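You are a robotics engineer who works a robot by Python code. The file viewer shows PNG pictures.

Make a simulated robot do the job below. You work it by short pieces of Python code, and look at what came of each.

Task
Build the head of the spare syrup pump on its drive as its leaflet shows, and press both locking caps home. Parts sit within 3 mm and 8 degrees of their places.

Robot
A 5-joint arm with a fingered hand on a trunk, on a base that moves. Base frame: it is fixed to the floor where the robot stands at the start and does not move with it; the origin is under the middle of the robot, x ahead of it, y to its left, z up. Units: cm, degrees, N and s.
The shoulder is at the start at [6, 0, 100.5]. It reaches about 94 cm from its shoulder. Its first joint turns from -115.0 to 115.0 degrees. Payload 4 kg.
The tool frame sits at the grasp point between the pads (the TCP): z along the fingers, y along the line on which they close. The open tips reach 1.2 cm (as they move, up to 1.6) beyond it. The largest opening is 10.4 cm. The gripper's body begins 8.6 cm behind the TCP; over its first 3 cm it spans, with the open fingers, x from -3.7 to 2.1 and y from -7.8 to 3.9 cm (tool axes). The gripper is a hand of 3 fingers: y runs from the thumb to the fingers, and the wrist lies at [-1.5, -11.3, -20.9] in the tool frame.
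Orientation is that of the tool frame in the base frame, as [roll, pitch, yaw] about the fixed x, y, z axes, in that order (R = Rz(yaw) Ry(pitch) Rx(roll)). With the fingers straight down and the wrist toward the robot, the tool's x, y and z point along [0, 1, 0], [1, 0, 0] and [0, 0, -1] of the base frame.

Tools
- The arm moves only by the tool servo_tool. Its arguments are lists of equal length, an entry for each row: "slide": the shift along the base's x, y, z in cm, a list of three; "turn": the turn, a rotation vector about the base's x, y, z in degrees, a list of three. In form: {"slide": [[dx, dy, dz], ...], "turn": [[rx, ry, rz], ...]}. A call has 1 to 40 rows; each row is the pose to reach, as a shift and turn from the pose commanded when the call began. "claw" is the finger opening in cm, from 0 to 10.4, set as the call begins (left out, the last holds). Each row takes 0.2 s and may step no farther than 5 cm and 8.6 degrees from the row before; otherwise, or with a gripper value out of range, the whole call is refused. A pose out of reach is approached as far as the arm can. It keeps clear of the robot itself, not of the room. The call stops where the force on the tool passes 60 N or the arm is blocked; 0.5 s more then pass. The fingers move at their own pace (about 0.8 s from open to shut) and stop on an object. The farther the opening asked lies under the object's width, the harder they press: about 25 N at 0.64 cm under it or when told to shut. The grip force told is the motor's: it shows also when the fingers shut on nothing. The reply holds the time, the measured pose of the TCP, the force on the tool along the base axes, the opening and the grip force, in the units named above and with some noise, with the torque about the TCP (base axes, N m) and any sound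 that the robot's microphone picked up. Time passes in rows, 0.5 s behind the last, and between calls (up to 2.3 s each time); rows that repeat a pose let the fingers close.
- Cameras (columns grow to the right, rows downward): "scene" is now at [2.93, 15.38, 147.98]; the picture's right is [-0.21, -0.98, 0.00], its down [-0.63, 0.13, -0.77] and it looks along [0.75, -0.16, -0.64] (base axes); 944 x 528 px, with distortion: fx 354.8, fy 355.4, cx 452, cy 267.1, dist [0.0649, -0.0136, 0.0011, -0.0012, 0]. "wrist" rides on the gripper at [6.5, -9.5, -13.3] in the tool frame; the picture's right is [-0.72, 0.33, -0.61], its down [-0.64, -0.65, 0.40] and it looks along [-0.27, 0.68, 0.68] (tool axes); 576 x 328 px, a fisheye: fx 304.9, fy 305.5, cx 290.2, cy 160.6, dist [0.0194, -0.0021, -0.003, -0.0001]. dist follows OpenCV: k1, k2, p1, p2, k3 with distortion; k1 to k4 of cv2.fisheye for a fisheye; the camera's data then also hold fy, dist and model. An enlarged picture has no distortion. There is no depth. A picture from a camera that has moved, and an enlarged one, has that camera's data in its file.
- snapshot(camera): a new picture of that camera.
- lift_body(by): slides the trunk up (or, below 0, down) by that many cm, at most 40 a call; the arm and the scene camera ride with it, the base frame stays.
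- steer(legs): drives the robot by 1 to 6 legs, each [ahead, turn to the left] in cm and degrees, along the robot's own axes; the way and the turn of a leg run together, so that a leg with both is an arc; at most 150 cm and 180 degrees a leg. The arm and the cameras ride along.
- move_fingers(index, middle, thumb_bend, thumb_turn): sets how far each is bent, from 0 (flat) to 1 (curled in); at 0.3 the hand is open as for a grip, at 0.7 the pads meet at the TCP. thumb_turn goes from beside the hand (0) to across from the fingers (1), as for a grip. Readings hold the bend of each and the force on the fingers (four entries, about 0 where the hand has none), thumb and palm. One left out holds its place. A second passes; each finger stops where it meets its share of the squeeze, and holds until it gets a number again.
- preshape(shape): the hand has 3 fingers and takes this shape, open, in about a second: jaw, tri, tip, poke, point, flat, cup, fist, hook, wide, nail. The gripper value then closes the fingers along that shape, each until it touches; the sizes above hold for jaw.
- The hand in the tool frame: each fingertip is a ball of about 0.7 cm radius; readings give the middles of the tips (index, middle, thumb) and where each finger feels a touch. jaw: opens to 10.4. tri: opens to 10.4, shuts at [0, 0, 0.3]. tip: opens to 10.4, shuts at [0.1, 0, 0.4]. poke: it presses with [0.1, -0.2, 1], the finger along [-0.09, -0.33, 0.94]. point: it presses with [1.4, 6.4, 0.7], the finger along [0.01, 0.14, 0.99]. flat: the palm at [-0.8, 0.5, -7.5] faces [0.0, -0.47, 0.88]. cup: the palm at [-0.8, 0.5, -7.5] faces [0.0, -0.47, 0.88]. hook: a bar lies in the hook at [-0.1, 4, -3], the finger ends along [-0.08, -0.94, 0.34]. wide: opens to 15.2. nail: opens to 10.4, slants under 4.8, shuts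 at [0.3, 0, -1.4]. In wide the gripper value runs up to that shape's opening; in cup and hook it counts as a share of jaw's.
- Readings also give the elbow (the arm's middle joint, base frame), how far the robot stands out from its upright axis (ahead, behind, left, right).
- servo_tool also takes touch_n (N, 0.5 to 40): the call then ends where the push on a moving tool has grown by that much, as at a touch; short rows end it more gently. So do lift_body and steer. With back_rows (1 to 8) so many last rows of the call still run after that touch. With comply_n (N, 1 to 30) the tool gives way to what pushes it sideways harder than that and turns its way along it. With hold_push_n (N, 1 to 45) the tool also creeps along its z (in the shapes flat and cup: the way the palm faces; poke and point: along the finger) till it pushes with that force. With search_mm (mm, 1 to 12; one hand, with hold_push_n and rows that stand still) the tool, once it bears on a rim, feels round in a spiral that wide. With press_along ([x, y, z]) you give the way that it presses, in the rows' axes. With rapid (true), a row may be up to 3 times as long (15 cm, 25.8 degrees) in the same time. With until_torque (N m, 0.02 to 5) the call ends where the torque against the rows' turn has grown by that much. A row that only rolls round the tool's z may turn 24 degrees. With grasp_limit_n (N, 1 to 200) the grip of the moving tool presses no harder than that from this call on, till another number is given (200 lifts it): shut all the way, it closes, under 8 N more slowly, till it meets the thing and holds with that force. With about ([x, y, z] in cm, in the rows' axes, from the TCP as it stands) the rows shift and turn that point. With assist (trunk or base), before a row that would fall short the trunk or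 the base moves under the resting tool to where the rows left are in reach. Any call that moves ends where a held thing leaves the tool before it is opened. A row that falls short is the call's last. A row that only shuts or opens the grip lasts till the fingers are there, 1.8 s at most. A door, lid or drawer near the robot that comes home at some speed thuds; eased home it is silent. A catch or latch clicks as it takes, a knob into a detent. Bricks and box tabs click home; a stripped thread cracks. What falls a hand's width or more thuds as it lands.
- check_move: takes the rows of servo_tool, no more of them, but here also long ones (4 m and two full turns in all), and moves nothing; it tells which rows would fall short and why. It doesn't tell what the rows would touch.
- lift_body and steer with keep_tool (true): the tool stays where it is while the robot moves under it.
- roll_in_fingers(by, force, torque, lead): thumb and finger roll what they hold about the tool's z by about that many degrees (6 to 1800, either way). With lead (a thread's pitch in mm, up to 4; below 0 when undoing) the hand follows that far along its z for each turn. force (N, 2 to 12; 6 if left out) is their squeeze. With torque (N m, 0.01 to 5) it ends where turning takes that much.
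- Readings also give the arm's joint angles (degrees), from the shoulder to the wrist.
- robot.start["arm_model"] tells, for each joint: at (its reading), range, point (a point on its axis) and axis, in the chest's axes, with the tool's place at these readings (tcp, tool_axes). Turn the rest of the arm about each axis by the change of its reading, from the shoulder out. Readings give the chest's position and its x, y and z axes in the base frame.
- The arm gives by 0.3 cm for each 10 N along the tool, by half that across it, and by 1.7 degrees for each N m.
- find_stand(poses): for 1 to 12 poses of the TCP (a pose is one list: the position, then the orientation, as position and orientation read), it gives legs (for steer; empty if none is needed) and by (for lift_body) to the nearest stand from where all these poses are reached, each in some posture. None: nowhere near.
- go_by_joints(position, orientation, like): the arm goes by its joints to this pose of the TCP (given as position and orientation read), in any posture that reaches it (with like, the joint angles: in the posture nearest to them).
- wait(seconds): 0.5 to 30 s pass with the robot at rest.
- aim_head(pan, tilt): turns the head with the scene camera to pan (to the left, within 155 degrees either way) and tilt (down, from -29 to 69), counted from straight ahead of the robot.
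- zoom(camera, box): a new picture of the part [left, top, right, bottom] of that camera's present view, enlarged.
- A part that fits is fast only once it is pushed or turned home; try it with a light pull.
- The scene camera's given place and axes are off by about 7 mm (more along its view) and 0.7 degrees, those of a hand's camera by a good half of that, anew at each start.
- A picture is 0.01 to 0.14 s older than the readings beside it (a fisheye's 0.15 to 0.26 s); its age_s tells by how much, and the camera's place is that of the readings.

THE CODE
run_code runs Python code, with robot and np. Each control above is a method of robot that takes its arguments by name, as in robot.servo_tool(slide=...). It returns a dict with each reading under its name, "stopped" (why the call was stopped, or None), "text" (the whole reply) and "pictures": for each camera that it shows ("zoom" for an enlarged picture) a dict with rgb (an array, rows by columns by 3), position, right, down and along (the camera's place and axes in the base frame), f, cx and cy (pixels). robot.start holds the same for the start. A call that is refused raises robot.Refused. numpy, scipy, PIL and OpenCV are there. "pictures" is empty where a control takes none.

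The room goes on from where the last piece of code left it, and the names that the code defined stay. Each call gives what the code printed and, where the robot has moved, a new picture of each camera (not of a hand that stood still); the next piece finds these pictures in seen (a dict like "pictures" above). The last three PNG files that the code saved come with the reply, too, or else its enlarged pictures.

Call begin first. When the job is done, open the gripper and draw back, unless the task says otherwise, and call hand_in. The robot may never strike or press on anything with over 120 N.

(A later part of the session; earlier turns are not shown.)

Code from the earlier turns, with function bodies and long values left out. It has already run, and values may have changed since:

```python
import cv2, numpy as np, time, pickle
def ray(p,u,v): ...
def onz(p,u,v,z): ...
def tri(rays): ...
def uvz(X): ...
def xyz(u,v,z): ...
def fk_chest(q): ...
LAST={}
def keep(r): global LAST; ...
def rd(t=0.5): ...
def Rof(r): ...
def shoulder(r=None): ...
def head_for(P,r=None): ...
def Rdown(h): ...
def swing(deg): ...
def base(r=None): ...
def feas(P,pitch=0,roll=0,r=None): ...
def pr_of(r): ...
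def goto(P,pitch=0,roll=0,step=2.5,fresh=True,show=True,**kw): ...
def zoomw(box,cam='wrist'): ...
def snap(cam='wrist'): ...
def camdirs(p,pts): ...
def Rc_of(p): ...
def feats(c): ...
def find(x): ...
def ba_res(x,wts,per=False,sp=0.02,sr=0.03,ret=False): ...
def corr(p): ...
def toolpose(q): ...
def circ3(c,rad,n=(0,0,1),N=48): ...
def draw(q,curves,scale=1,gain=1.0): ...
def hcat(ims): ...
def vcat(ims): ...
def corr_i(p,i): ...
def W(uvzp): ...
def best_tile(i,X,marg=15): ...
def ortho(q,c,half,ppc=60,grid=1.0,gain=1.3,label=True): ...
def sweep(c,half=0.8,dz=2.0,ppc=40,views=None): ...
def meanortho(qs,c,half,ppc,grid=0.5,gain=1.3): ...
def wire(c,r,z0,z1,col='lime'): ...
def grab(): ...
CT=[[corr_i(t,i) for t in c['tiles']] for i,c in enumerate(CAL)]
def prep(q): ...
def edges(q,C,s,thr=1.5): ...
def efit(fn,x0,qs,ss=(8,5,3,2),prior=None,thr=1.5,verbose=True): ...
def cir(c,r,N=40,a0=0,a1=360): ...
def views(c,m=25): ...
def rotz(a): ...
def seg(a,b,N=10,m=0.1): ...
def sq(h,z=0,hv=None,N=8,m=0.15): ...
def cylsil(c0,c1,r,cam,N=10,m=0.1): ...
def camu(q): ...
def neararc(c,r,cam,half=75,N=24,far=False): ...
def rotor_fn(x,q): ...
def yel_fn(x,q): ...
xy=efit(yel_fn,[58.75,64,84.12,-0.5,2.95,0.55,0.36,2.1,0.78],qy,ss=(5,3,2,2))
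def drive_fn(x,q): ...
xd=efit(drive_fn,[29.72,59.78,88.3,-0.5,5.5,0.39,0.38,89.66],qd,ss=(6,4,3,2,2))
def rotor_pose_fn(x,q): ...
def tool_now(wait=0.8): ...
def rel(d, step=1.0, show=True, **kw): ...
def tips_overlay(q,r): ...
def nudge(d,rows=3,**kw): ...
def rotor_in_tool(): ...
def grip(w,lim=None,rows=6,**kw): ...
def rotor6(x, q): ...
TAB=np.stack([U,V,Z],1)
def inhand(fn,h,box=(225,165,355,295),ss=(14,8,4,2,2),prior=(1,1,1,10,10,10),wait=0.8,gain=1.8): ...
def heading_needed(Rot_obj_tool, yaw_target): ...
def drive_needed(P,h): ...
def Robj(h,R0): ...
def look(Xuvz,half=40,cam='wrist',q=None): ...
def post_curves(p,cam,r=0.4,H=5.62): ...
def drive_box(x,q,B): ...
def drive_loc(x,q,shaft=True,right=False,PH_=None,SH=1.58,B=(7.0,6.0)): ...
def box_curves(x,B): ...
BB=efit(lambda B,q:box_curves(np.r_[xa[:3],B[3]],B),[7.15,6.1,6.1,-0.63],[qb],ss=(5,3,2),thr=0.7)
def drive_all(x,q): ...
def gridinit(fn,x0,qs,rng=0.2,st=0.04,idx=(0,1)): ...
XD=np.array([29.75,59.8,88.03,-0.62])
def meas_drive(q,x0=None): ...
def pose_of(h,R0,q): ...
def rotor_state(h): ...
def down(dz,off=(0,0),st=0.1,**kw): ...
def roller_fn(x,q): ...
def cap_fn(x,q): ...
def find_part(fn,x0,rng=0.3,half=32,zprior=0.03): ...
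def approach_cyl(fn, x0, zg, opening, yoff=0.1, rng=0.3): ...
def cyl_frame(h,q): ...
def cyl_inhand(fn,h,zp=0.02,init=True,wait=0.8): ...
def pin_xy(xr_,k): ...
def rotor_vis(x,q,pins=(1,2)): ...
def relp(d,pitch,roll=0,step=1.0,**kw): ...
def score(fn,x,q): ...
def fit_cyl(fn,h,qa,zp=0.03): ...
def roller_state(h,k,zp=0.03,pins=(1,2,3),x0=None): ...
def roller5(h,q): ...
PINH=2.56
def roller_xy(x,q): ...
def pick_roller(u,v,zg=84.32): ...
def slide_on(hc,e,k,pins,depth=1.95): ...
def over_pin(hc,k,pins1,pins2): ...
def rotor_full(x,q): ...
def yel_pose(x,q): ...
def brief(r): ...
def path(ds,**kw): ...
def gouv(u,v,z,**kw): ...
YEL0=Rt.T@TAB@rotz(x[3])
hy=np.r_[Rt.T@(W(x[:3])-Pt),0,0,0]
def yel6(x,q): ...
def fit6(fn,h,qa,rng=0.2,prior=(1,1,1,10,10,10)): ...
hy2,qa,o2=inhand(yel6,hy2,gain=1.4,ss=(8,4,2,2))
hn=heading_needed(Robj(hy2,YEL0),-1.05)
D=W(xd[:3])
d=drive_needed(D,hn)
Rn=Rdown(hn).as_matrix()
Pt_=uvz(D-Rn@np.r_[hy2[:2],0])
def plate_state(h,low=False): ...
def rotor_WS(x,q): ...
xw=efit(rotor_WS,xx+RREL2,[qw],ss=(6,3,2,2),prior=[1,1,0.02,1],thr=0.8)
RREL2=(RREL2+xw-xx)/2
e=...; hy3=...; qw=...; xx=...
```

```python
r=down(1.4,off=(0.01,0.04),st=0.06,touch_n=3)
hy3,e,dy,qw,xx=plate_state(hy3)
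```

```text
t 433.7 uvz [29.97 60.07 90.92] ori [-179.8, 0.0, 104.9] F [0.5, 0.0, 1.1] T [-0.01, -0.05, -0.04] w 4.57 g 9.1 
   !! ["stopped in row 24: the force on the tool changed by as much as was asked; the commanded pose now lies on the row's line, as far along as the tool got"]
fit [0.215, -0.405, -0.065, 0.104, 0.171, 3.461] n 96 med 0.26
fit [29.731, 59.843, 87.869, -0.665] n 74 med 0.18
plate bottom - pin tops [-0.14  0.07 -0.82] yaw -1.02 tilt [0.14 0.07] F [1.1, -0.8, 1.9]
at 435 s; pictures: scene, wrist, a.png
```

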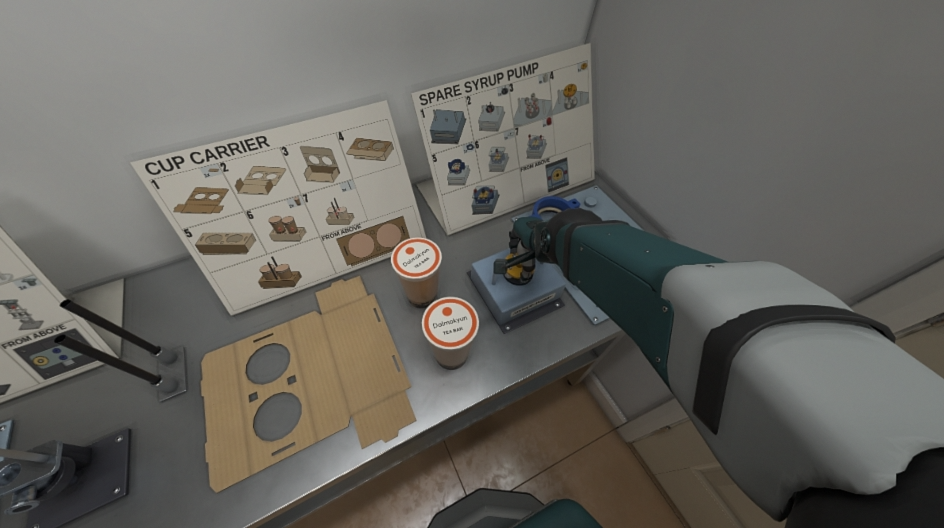

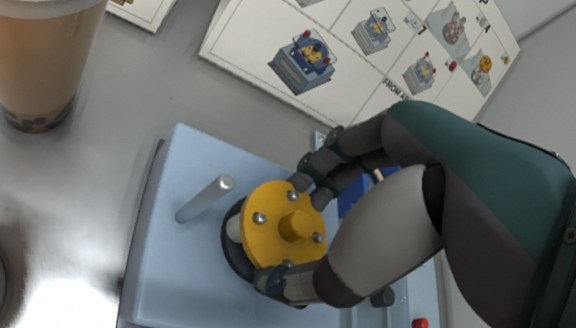

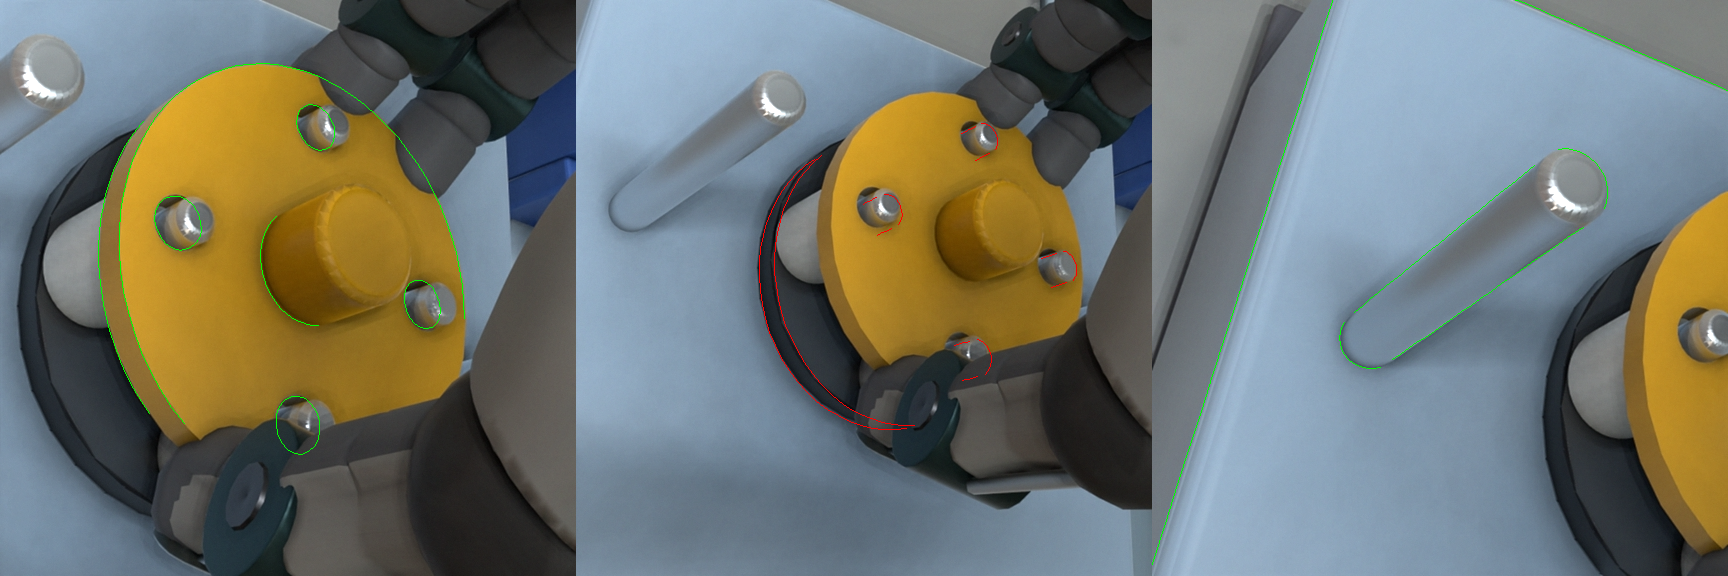

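```python
r=nudge((0,0,0.05))
r=grip(7.4)
r=rel((0,0,6),step=1.0)
r,q,Pt,Rt=tool_now(); xx,qp=meas_drive(q)
qa=look((29.73,59.8,90.5),55,q=q)
def yel_seated(x,q):
    L=yel_fn(np.r_[x[:4],xy[4:]],q); return L[:3]+[l[6:15] for l in L[3:]]
xs_=efit(yel_seated,gridinit(yel_seated,xx+[0,-0.04,2.99,-0.5],[qa],0.15,0.03),[qa],ss=(6,3,2,2),prior=[1,1,1,3]); print(xs_-xx)
draw(qa,[(l,'lime') for l in yel_seated(xs_,qa)],gain=1.4).save('a.png')
```

```text
t 437.2 uvz [29.82 60.16 91.09] ori [-179.8, 0.0, 104.9] F [0.5, -0.5, -0.1] T [-0.01, 0.0, 0.01] w 7.49 g 0.2 ('mean', [0.03, -0.11, 0.2])
  tips [[0.95, 4.45, 0.4], [-0.91, 4.5, 0.39], [-0.03, -4.51, 0.31]] ff [0.0, 0.0, 0.0, 0.0, 0.1, 0.0]
t 438.8 uvz [29.93 59.86 97.09] ori [-179.8, 0.0, 104.9] F [0.0, 0.4, -0.3] T [0.01, -0.01, 0.03] w 7.49 g 0.1 
fit [29.651, 59.823, 87.927, -0.63] n 91 med 0.17
fit [29.528, 59.872, 90.894, -1.936] n 113 med 0.28
[-0.12  0.05  2.97 -1.31]
at 440 s; pictures: scene, wrist, a.png
```

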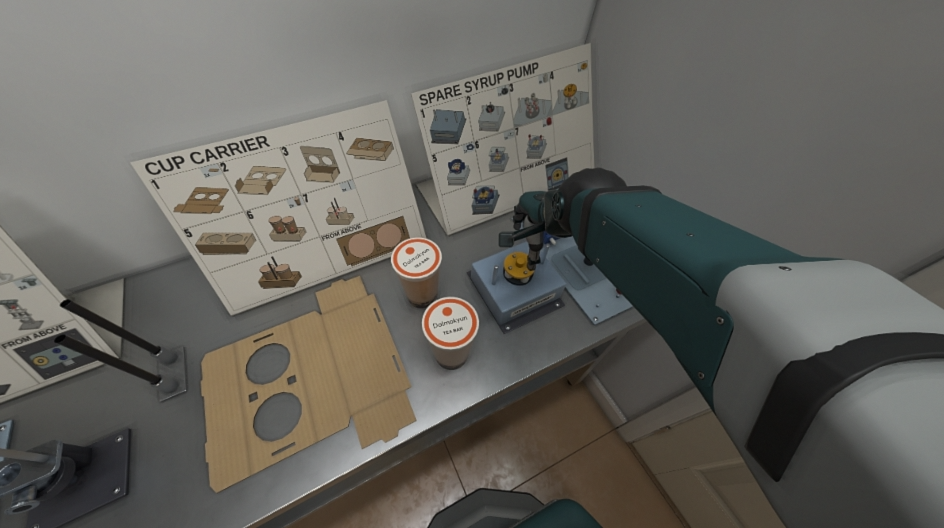

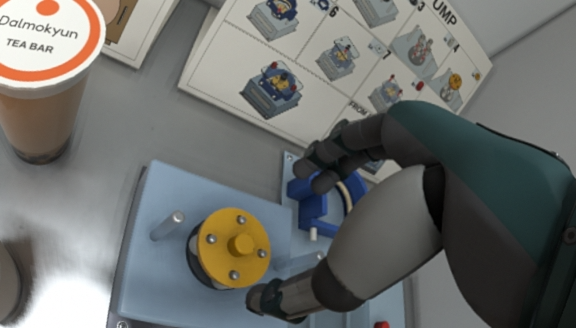

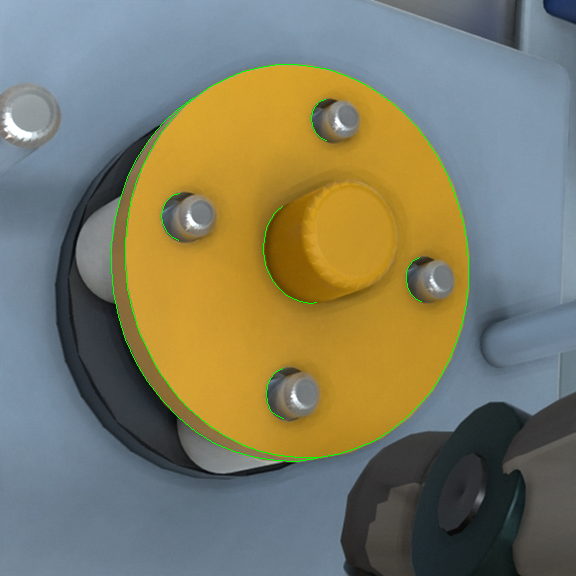

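```python
outs=[]
for c,h in [((46.45,70.5,87.08),(7.5,6)),((46.45,66.5,85.0),(6,2.5))]:
    z,s,qs=sweep(c,half=3,dz=0.01 if c[2]>87 else 0.8,ppc=15); print(z,s,len(qs))
    outs.append(meanortho([q for q in qs],(c[0],c[1],z),h,60,grid=1,gain=1.6))
hcat(outs).save('a.png')
qa=[CT[12][0],CT[12][2],CT[13][2],CT[15][3]]
hcat([draw(q,[],gain=1.6) for q in qa[:3]]).save('b.png')
```

```text
87.07 0.4477707276189271 18
85.16000000000015 0.638098333237468 19
at 440 s; pictures: a.png, b.png
```

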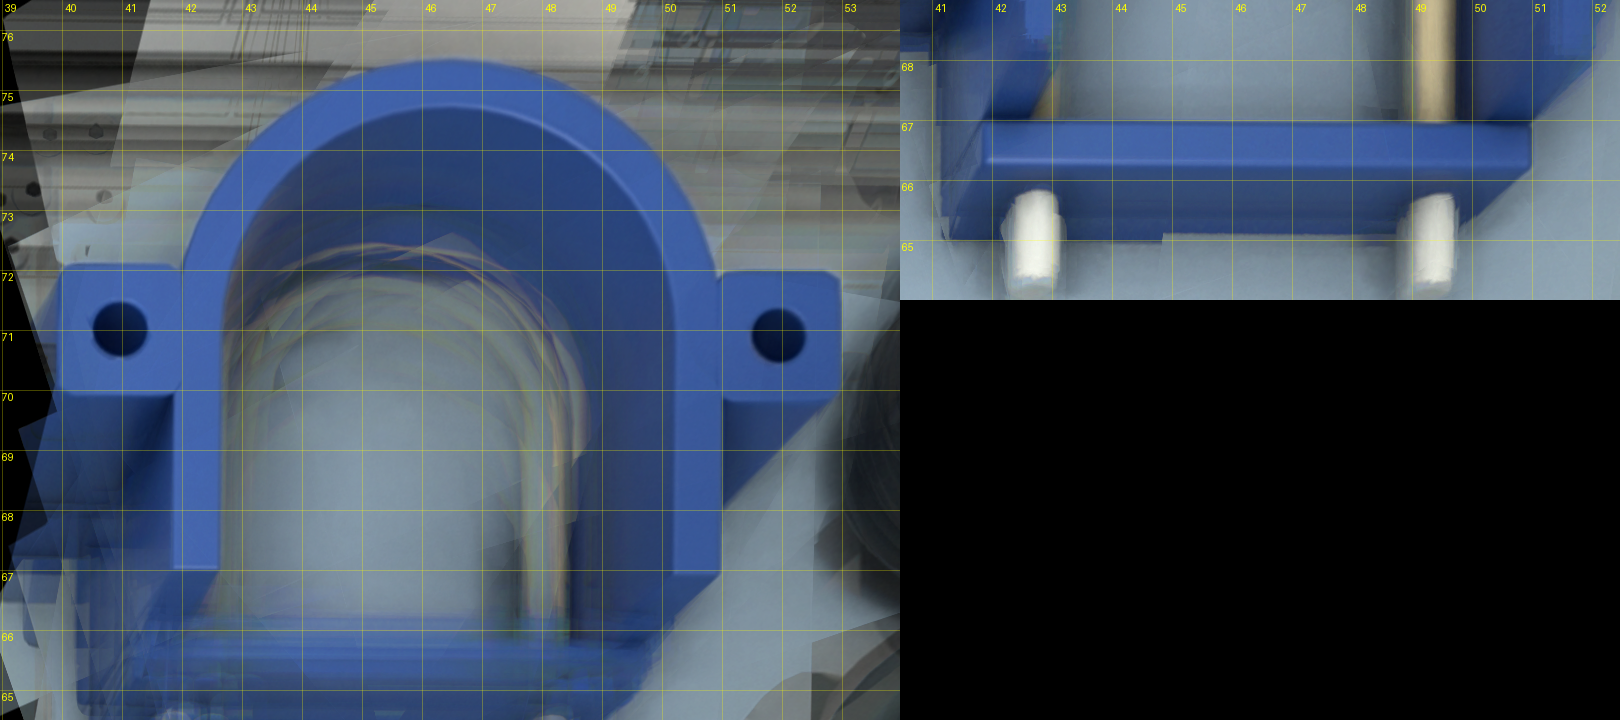

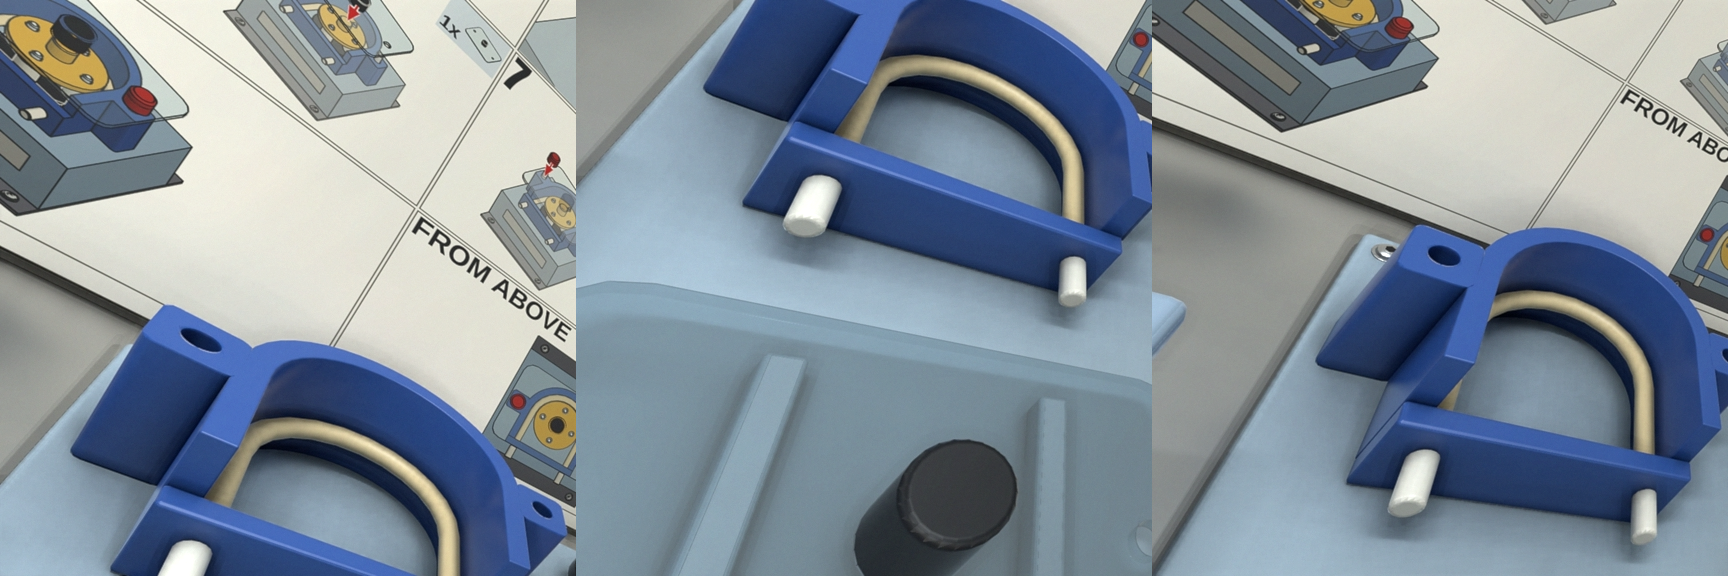

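```python
HD=dict(d=5.5,hr=0.45,Ro=4.6,Ri=3.8,ear=1.1,H=4.4,vf=-4.0,bf=-4.8,bh=-1.95)
def housing_local(cam,D,right=True):
    d,hr,Ro,Ri,e,H,vf,bf,bh=[D[k] for k in ('d','hr','Ro','Ri','ear','H','vf','bf','bh')]
    L=[cir((-d,0,0),hr,24),cir((0,0,-0.03),Ro,40,25 if right else 70,160),
       seg((-d-e,e,-0.03),(-Ro,e,-0.03),8,0.18),seg((-d-e,-e,-0.03),(-Ro,-e,-0.03),8,0.18),seg((-d-e,-e,-0.03),(-d-e,e,-0.03),8,0.18),
       seg((-Ro,-e,-0.03),(-Ro,vf,-0.03),10),seg((-Ri,0,-0.03),(-Ri,vf,-0.03),12),cir((0,0,-0.03),Ri,30,60,178),
       seg((-d-e,-e,-H),(-Ro,-e,-H),8,0.18),seg((-Ro,bf,-H),(-1,bf,-H),12),seg((-3.4,vf,bh),(2,vf,bh),12)]
    if right: L+=[cir((d,0,0),hr,24),seg((d+e,e,-0.03),(Ro,e,-0.03),8,0.18),seg((d+e,-e,-0.03),(d+e,e,-0.03),8,0.18)]
    return L
keys=list(HD)
def housing_fn(x,q):
    D=dict(zip(keys,x[4:])); Rz=rotz(x[3]); c=np.array(x[:3])
    return [W(l@Rz.T+c) for l in housing_local(None,D)]
qh=views((46.45,70.5,86),60); print(len(qh))
xh=efit(housing_fn,[46.45,70.96,87.07,-0.6]+list(HD.values()),qh,ss=(4,3,2,2),thr=1.0)
HD=dict(zip(keys,xh[4:])); print(HD)
hcat([draw(q,[(l,'lime') for l in housing_fn(xh,q)],gain=1.5) for q in (qh[0],qh[-1],qh[-3])]).save('a.png')
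r=gouv(30,59,101)
r=brief(robot.steer(legs=[[0,0.3],[29.5,0]])); print(base(),uvz(shoulder()))
```

```text
15
fit [46.433, 70.957, 87.079, -0.587, 5.476, 0.444, 4.571, 3.771, 1.097, 4.373, -4.011, -4.755, -1.859] n 1774 med 0.17
{'d': np.float64(5.47619504968005), 'hr': np.float64(0.44422577356660853), 'Ro': np.float64(4.5708594149356365), 'Ri': np.float64(3.770962528321392), 'ear': np.float64(1.0967964313632173), 'H': np.float64(4.373121049144086), 'vf': np.float64(-4.011343936642257), 'bf': np.float64(-4.75460226797341), 'bh': np.float64(-1.8590193532090256)}
t 440.9 uvz [ 29.79  59.14 100.92] ori [179.7, 0.1, 104.8] F [0.1, -0.6, -0.1] T [0.0, 0.01, 0.01] w 7.49 g 0.1 
t 443.3 uvz [ 58.27  59.12 101.03] ori [179.7, 0.3, 105.2] F [0.6, 0.3, 0.0] T [0.0, 0.02, 0.02] w 7.49 g 0.1 
[ 32.39   6.2  -53.1 ] [ 38.03   5.83 100.52]
at 443 s; pictures: scene, wrist, a.png
```

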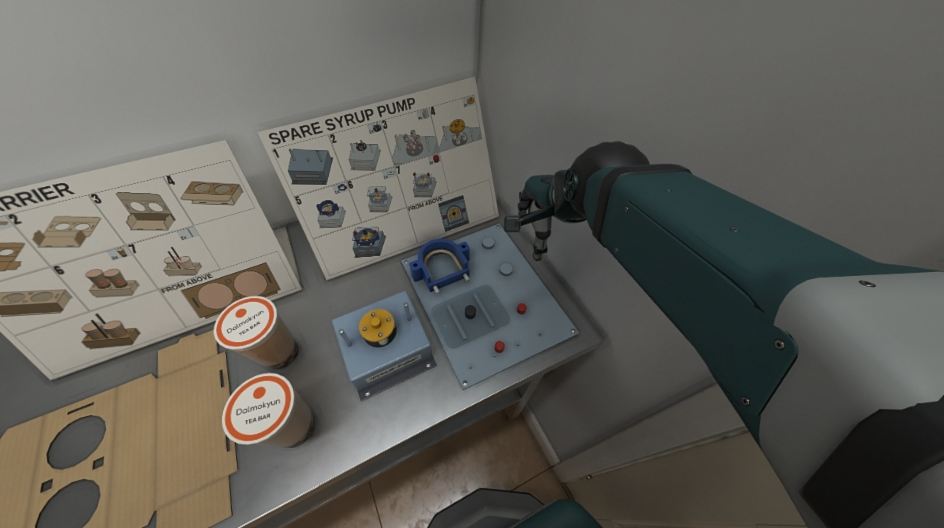

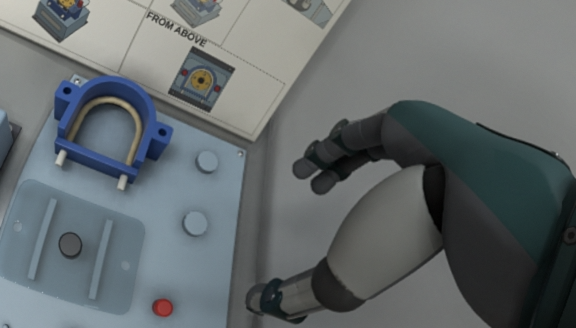

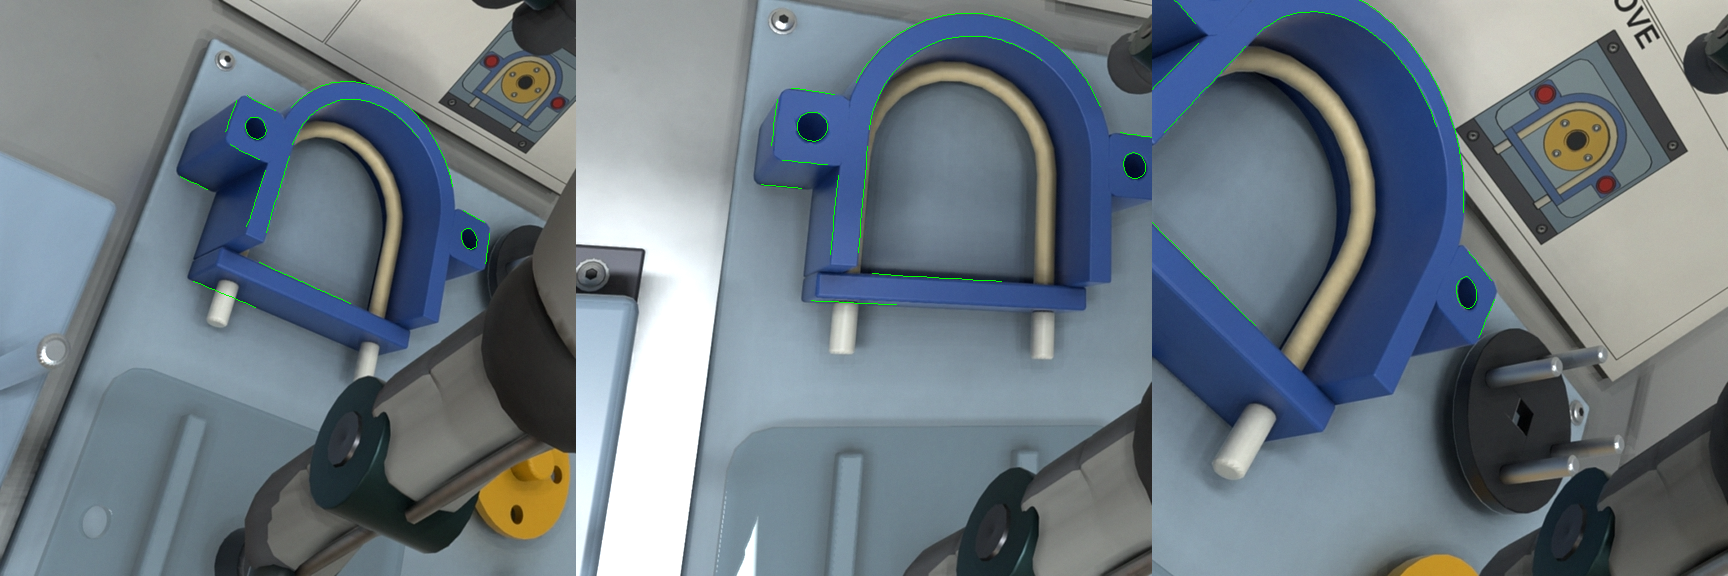

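```python
r=gouv(46.4,70.7,97,claw=10.4)
r=gouv(46.4,70.7,90.5,touch_n=3)
def housing_pose(x,q,right=True):
    Rz=rotz(x[3]); c=np.array(x[:3]); return [W(l@Rz.T+c) for l in housing_local(None,HD,right)]
r,q,Pt,Rt=tool_now(); qa=look((45.5,70.5,86),105,q=q)
x=efit(housing_pose,gridinit(housing_pose,xh[:4],[qa],0.2,0.04),[qa],ss=(5,3,2,2),prior=[1,1,1,2],thr=1.0)
print(Rt.T@(W(x[:3])-Pt),r['fingertips'],pr_of(r))
draw(qa,[(l,'lime') for l in housing_pose(x,qa)]+tips_overlay(qa,r),gain=1.5).save('a.png')
```

```text
t 445.6 uvz [46.35 70.63 97.  ] ori [-179.8, 0.2, 118.8] F [-0.1, -0.1, 0.2] T [0.01, -0.01, 0.0] w 9.66 g 0.1 
t 449.6 uvz [46.31 70.91 90.28] ori [-179.9, 0.2, 118.8] F [0.3, 0.1, -0.2] T [-0.01, -0.02, -0.01] w 9.66 g 0.1 
fit [46.553, 70.88, 87.159, -0.68] n 142 med 0.15
[-0.13  0.23  3.29] [[0.89, 5.78, 0.27], [-0.89, 5.88, 0.41], [0.06, -5.84, 0.08]] (np.float64(-0.09953509092164126), np.float64(-0.33309763833956446), np.float64(28.533627469783955))
at 451 s; pictures: scene, wrist, a.png
```

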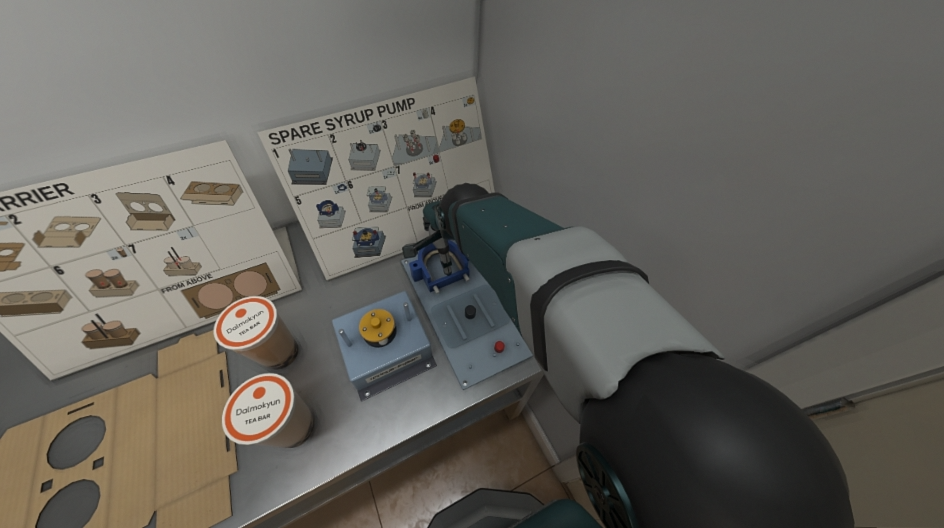

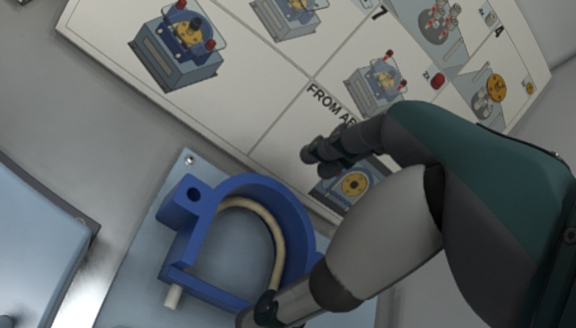

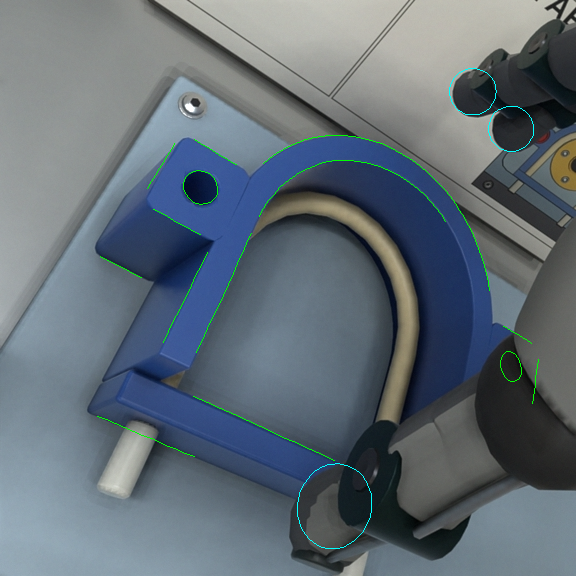

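```python
tgt=W(x[:3])-Rt@np.array([0,0.18,0]); d=uvz(tgt-Pt)
r=path([(d[0],d[1],-0.3),(d[0],d[1],-0.8),(d[0],d[1],-1.3),(d[0],d[1],-1.8)],touch_n=3)
def housing_now(x):
    r,q,Pt,Rt=tool_now(); qa=corr(zoomw((130,90,368,328)))
    fn=lambda x,q:housing_pose(x,q,False)
    x=efit(fn,gridinit(fn,x,[qa],0.2,0.04),[qa],ss=(5,3,2,2),prior=[1,1,1,2],thr=1.0)
    h=Rt.T@(W(x[:3])-Pt); print('housing in tool',h)
    draw(qa,[(l,'lime') for l in fn(x,qa)]+tips_overlay(qa,r),gain=1.5).save('a.png')
    return x,h,Pt,Rt
x,h,Pt,Rt=housing_now(x)
tgt=W(x[:3])-Rt@np.array([0,0.18,0]); tgt[2]=x[2]-2.5; d=uvz(tgt-Pt)
r=down(-d[2],off=d[:2],st=0.25,touch_n=3)
x,h,Pt,Rt=housing_now(x)
```

```text
t 454.8 uvz [46.57 70.76 88.67] ori [-179.9, 0.2, 118.8] F [0.2, -0.3, 0.3] T [0.0, -0.01, 0.05] w 9.66 g 0.1 
fit [46.435, 71.011, 87.067, -0.636] n 146 med 0.19
housing in tool [0.06 0.11 1.58]
t 461.1 uvz [46.55 70.79 84.62] ori [-179.9, 0.2, 118.8] F [0.5, 0.6, 0.9] T [0.01, -0.03, 0.02] w 9.45 g 0.0 
fit [46.536, 70.591, 87.074, -1.525] n 123 med 0.22
housing in tool [-0.01 -0.29 -2.46]
at 463 s; pictures: scene, wrist, a.png
```

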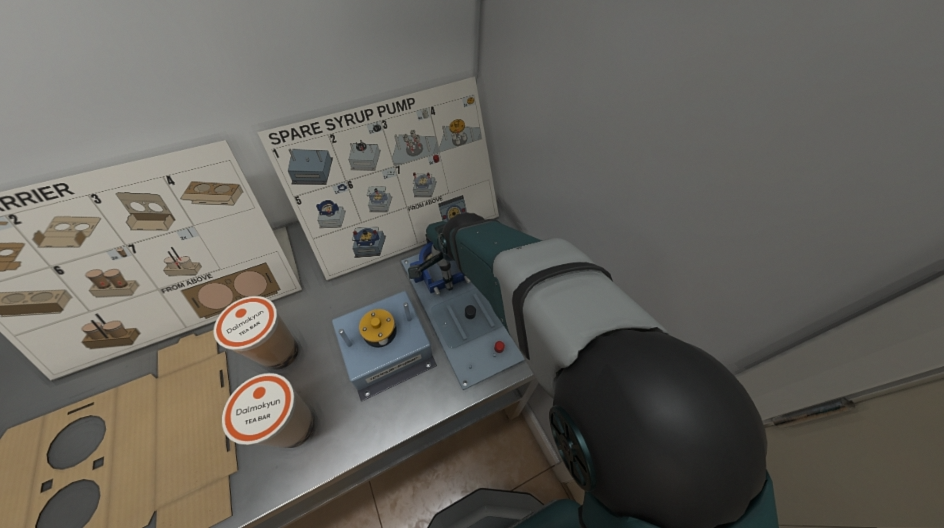

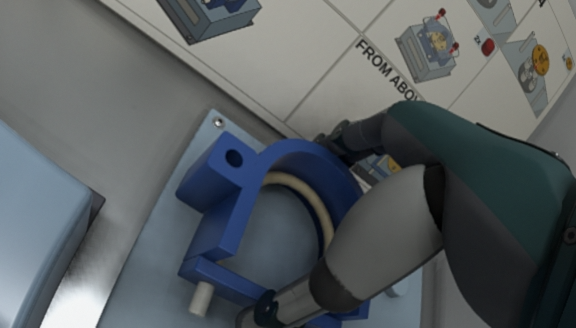

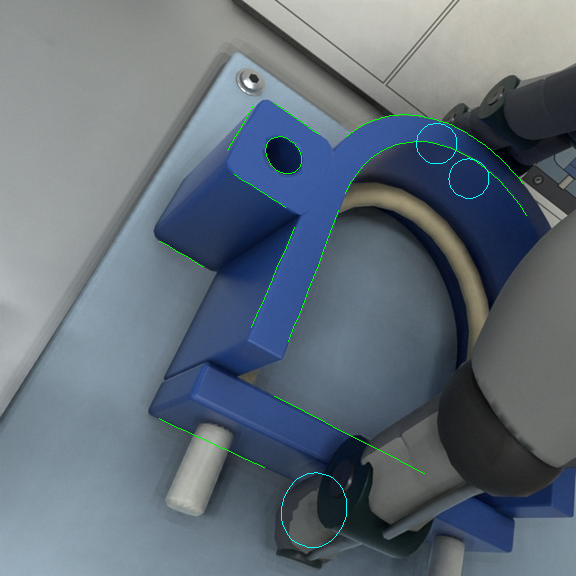

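```python
r=rd(); print(r['text'])
qf=corr(zoomw((290,90,410,210)))
s=snap('scene'); zs_=robot.zoom(camera='scene',box=[395,210,495,310])['pictures']['zoom']
hcat([draw(qf,tips_overlay(qf,r),gain=2.0),draw(zs_,[],gain=1.6)]).save('a.png')
```

```text
time: 465.6
position: [84.49, 6.15, 84.61]
orientation: [-179.9, 0.2, 118.8]
contact_force: [0.5, 0.5, -0.6]
mean force: [0.3, 0.23, 0.33]
ft_torque: [0.01, 0.01, -0.04]
gripper_width: 9.46
grasp_force: 0.0
shape: tri
bend: [0.3, 0.3, 0.35, 0.97]
finger forces: [0.2, 0.1, 0.0, 0.1, 0.2, 0.0]
fingertips: [[0.88, 5.94, 0.28], [-0.89, 5.88, 0.41], [0.06, -5.84, 0.08]]
joint angles: [-81.9, 38.5, 0.0, 90.0, 0.0, 14.6, -0.1]
elbow: [49.03, -15.08, 124.58]
trunk travel left (down, up): [-51.8, 47.2]
robot x, y, heading: [24.62, -21.9, -53.1]
stands out: [28.6, 28.6, 72.6, 32.6]
chest position: [24.19, -21.85, 100.52]
chest axes: [[0.6007, -0.7995, 0.0], [0.7995, 0.6007, -0.0003], [0.0002, 0.0002, 1.0]]
head pan, tilt: [65.0, 55.0]
at 467 s; pictures: scene, wrist, a.png
```

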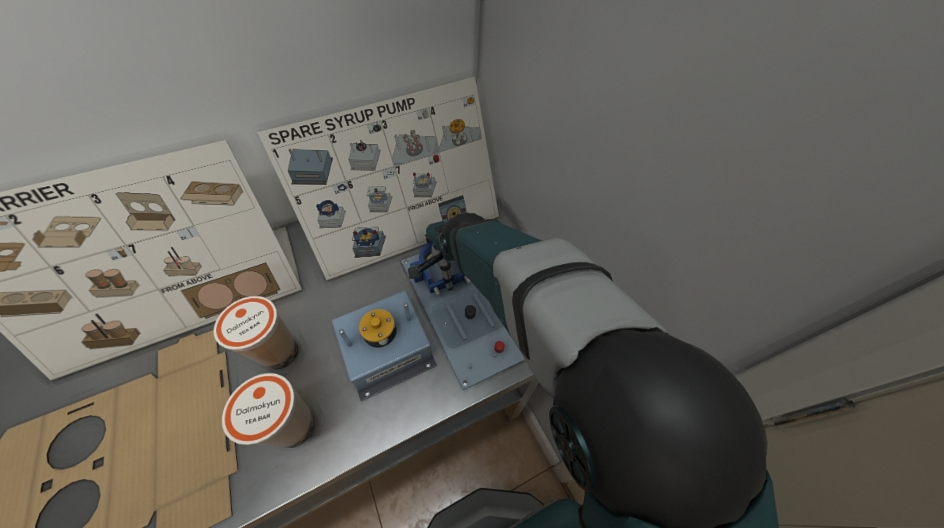

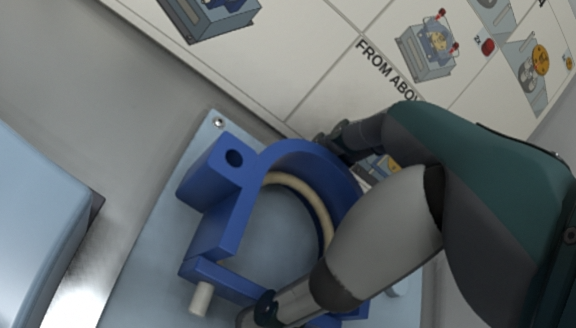

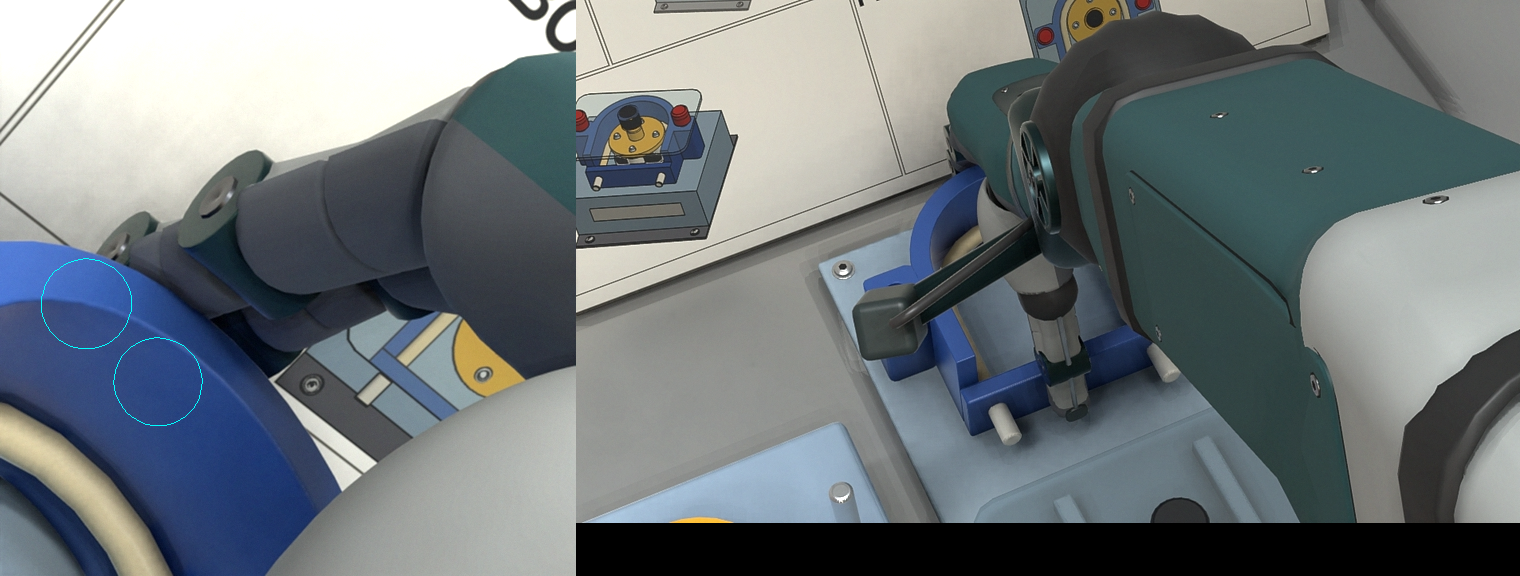

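```python
Pt,Rt=toolpose(qf)
def on_tool_x(q,u,v,xv):
    o,w=ray(q,u,v); Pt,Rt=toolpose(q); o=Rt.T@(o-Pt); w=Rt.T@w; return o+w*(xv-o[0])/w[0]
for n,(a,b) in {'PIP':(217,197),'DIP':(118,250)}.items():
    print(n,on_tool_x(qf,a,b,1.55),on_tool_x(qf,a,b,1.75))
qt=corr(zoomw((225,240,313,328))); r=LAST
draw(qt,tips_overlay(qt,r),gain=2.0).save('a.png')
```

```text
PIP [ 1.55  4.95 -3.47] [ 1.75  4.44 -3.82]
DIP [ 1.55  5.36 -1.38] [ 1.75  4.83 -1.8 ]
at 469 s; pictures: a.png
```

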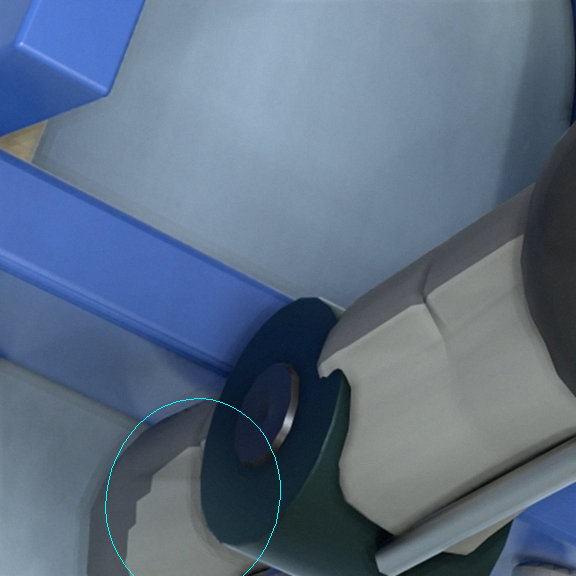

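```python
HOU0=Rt.T@TAB@rotz(x[3]); hh=np.r_[h,0,0,0]
def hou6(x,q):
    Pt,Rt=toolpose(q); R=Rt@Robj(x,HOU0); c=Pt+Rt@x[:3]
    L=housing_local(None,HD,False); L[-1]=seg((-3.4,HD['vf'],HD['bh']),(-0.8,HD['vf'],HD['bh']),12); L[-2]=seg((-HD['Ro'],HD['bf'],-HD['H']),(-3.9,HD['bf'],-HD['H']),5)
    d,e,H,Ro=HD['d'],HD['ear'],HD['H'],HD['Ro']
    L+=[seg((-2.9,HD['bf'],-H),(-1.6,HD['bf'],-H),6),seg((-d-e,-e,-H),(-d-e,e,-H),8,0.18),seg((-d-e+0.05,e-0.05,-0.2),(-d-e+0.05,e-0.05,-H),12),seg((-Ro,-4.6,-H),(-Ro,-2.5,-H),8)]
    return [l@R.T+c for l in L]
HBOX=(130,90,368,328)
def hou_inhand(h,rng=0.2):
    r=rd(0.8); qa=corr(zoomw(HBOX)); h=efit(hou6,gridinit(hou6,h,[qa],rng,0.04),[qa],ss=(10,6,4,2,2),prior=(1,1,1,10,10,10),thr=1.0)
    print(pose_of(h,HOU0,qa)[::2],pose_of(h,HOU0,qa)[3],r.get('touch'),r['finger forces'])
    return h,qa,draw(qa,[(l,'lime') for l in hou6(h,qa)],gain=1.6)
r=grip(0,14)
hh1,qa,o1=hou_inhand(hh,0.4); o1.save('a.png')
```

```text
t 472.3 uvz [46.37 70.76 84.65] ori [-179.7, 0.3, 118.8] F [-0.5, -0.1, 1.3] T [-0.05, 0.1, -0.01] w 8.67 g 13.8 ('mean', [-0.19, 0.06, 0.51])
  tips [[0.89, 5.35, 0.32], [-0.94, 4.9, 0.37], [0.03, -5.37, 0.18]] ff [10.6, 6.6, 0.0, 0.1, 17.9, 0.0]
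fit [-0.033, -0.126, -2.476, -0.222, -0.345, 0.596] n 138 med 0.18
(array([46.61, 70.66, 87.05]), np.float64(-2.1613228927950896)) [-0.38  0.08] [[0.76, 4.52, -2.37], [-0.89, 4.48, 0.42], [0.12, -4.81, -0.42]] [10.8, 6.7, 0.1, 0.1, 18.0, 0.0]
at 473 s; pictures: scene, wrist, a.png
```

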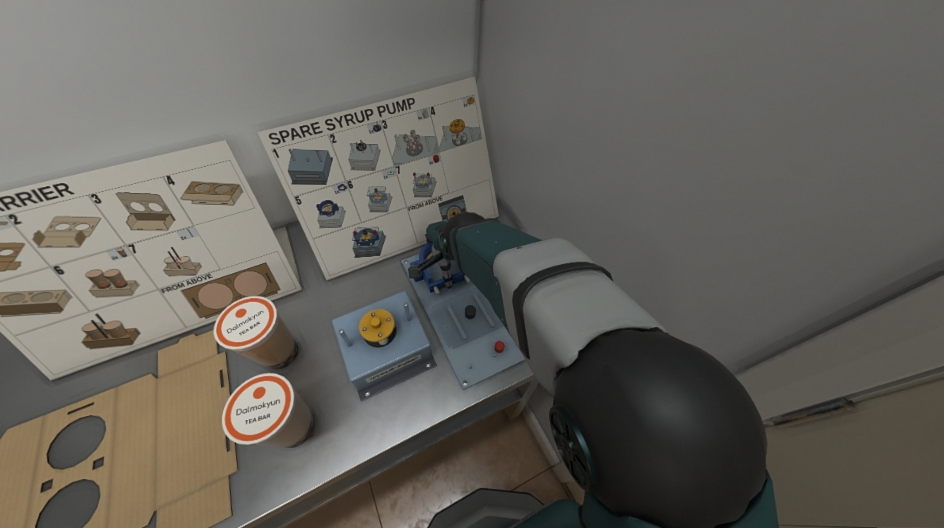

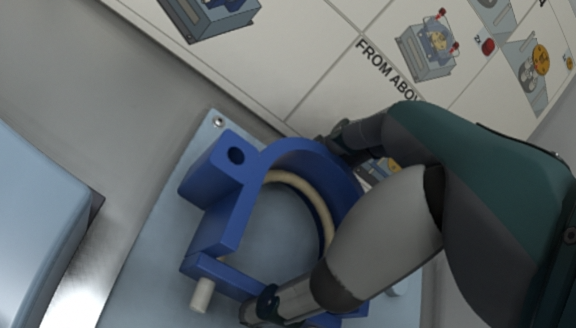

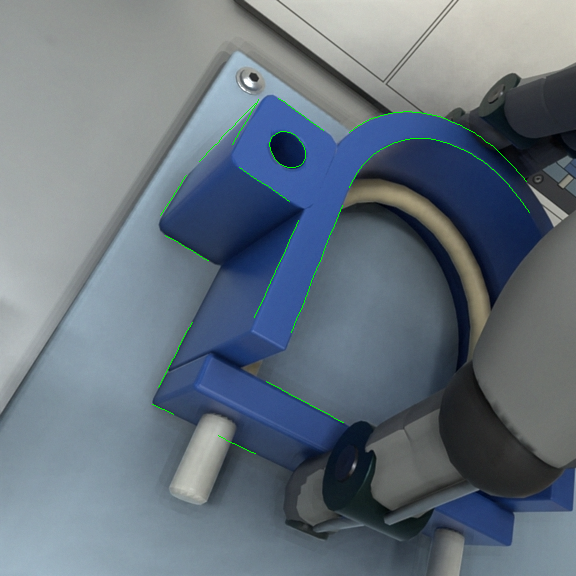

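```python
r=rel((0,0,1.5),step=0.3)
hh2,qa,o1=hou_inhand(hh1)
r=brief(rd(2))
hh2,qa,o2=hou_inhand(hh2,0.08); hcat([o1,o2]).save('a.png')
```

```text
t 474.9 uvz [46.41 70.73 86.26] ori [179.8, 0.1, 119.0] F [0.0, 0.5, -0.9] T [0.04, -0.02, 0.02] w 8.69 g 13.9 
fit [-0.053, -0.12, -2.457, -0.317, -0.017, 0.231] n 132 med 0.14
(array([46.68, 70.74, 88.64]), np.float64(-1.8237327989516225)) [-0.18 -0.61] [[0.77, 4.42, -2.46], [-0.94, 4.49, 0.36], [0.13, -4.8, -0.37]] [10.6, 6.4, 0.0, 0.1, 17.3, 0.0]
t 477.7 uvz [46.41 70.73 86.25] ori [179.9, 0.1, 119.0] F [-0.7, 1.1, -1.7] T [-0.01, -0.01, 0.02] w 8.69 g 13.7 ('mean', [-0.01, -0.1, -1.49])
fit [-0.052, -0.117, -2.46, -0.241, -0.078, 0.194] n 143 med 0.18
(array([46.68, 70.74, 88.64]), np.float64(-1.7872963745462667)) [-0.23 -0.53] [[0.8, 4.51, -2.39], [-0.99, 4.41, 0.32], [0.1, -4.88, -0.37]] [10.4, 6.3, 0.1, 0.0, 17.2, 0.0]
at 479 s; pictures: scene, wrist, a.png
```

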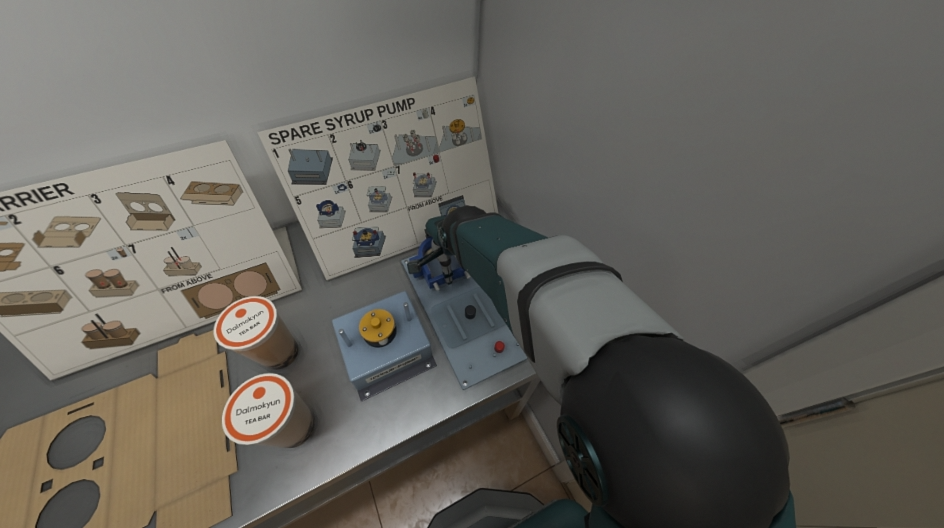

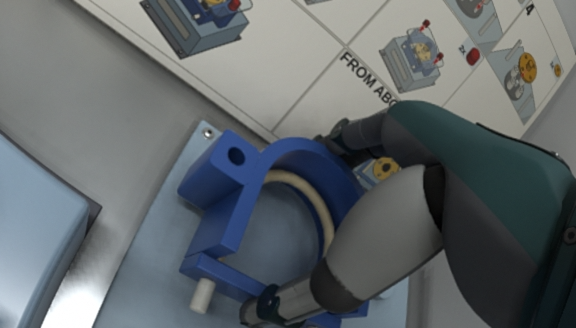

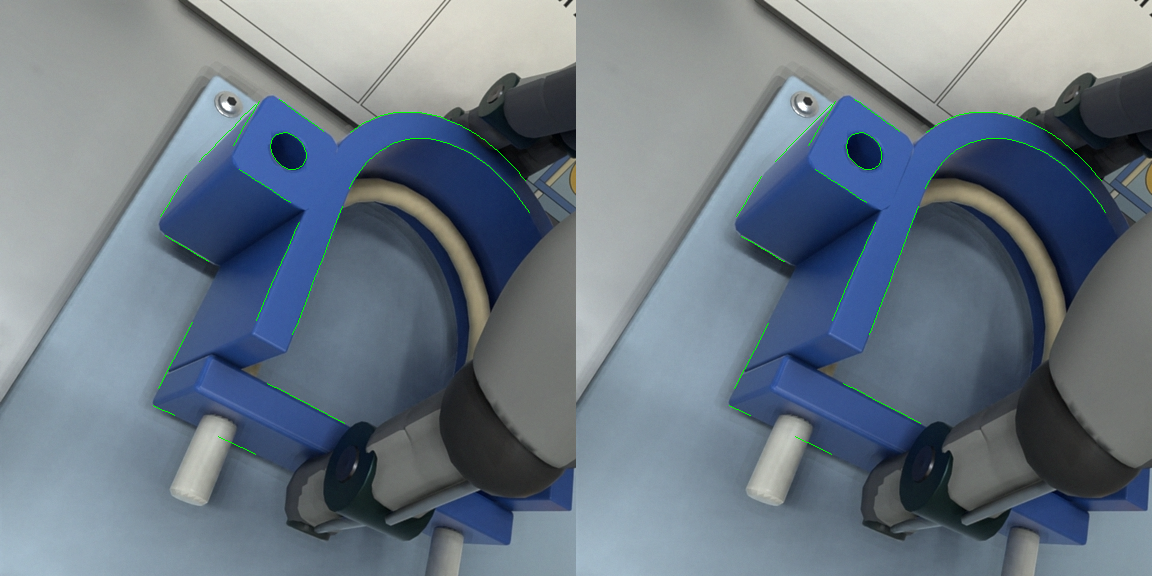

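```python
r=rel((0,-0.5,6),step=1.2)
r=gouv(45.5,61,101,step=1.8)
hh2,qa,o2=hou_inhand(hh2,0.08)
hn=heading_needed(Robj(hh2,HOU0),-0.62); Rn=Rdown(hn).as_matrix(); PtD=D-Rn@np.r_[hh2[:2],0]; d=drive_needed(PtD,hn); print(hn,d,uvz(PtD))
r=brief(robot.steer(legs=[[float(d),0]])); print(base(),uvz(shoulder()),drive_needed(PtD,hn))
Pt_=uvz(PtD)
r=gouv(Pt_[0],Pt_[1],100)
r=gouv(Pt_[0],Pt_[1],97.3,touch_n=3)
r,q,Pt,Rt=tool_now()
qa=corr(zoomw(HBOX)); qp=look((24.24,59.85,91),62,q=q)
hcat([draw(qa,[(l,'lime') for l in hou6(hh2,qa)],gain=1.5),draw(qp,[(l,'lime') for l in drive_all(XD,qp)+box_curves(XD,BB)],gain=1.5)]).save('a.png')
```

```text
t 480.2 uvz [46.44 70.16 92.12] ori [179.7, -0.1, 118.6] F [-0.1, 0.7, -0.9] T [-0.03, 0.01, 0.0] w 8.73 g 13.7 
t 482.7 uvz [ 45.54  61.1  101.09] ori [179.9, 0.1, 118.3] F [0.0, 0.7, -2.2] T [0.04, 0.0, 0.0] w 8.73 g 13.8 
fit [-0.082, -0.112, -2.444, -0.434, 0.721, 0.589] n 145 med 0.19
(array([ 45.78,  61.1 , 103.4 ]), np.float64(-2.6929156613018814)) [ 0.52 -0.55] [[0.8, 4.54, -2.45], [-0.88, 4.51, 0.44], [0.1, -4.75, -0.42]] [9.9, 6.8, 0.0, 0.0, 16.6, 0.1]
30.402740416686896 -13.592429687348748 [29.67 59.92 88.03]
t 484.8 uvz [ 31.77  61.2  101.11] ori [-180.0, 0.0, 118.5] F [0.6, -0.6, -0.4] T [0.08, -0.02, 0.01] w 8.72 g 13.8 
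[ 18.74   5.83 -52.9 ] [ 24.49   6.   100.36] -0.025020273731438863
t 486.9 uvz [ 29.64  59.95 100.  ] ori [-180.0, 0.0, 120.3] F [-0.1, 0.6, -0.7] T [-0.07, 0.02, 0.03] w 8.72 g 14.0 
t 488.9 uvz [29.59 59.62 97.31] ori [-179.9, 0.0, 120.3] F [-0.5, -0.4, -2.3] T [-0.01, -0.01, -0.02] w 8.72 g 13.8
at 490 s; pictures: scene, wrist, a.png
```

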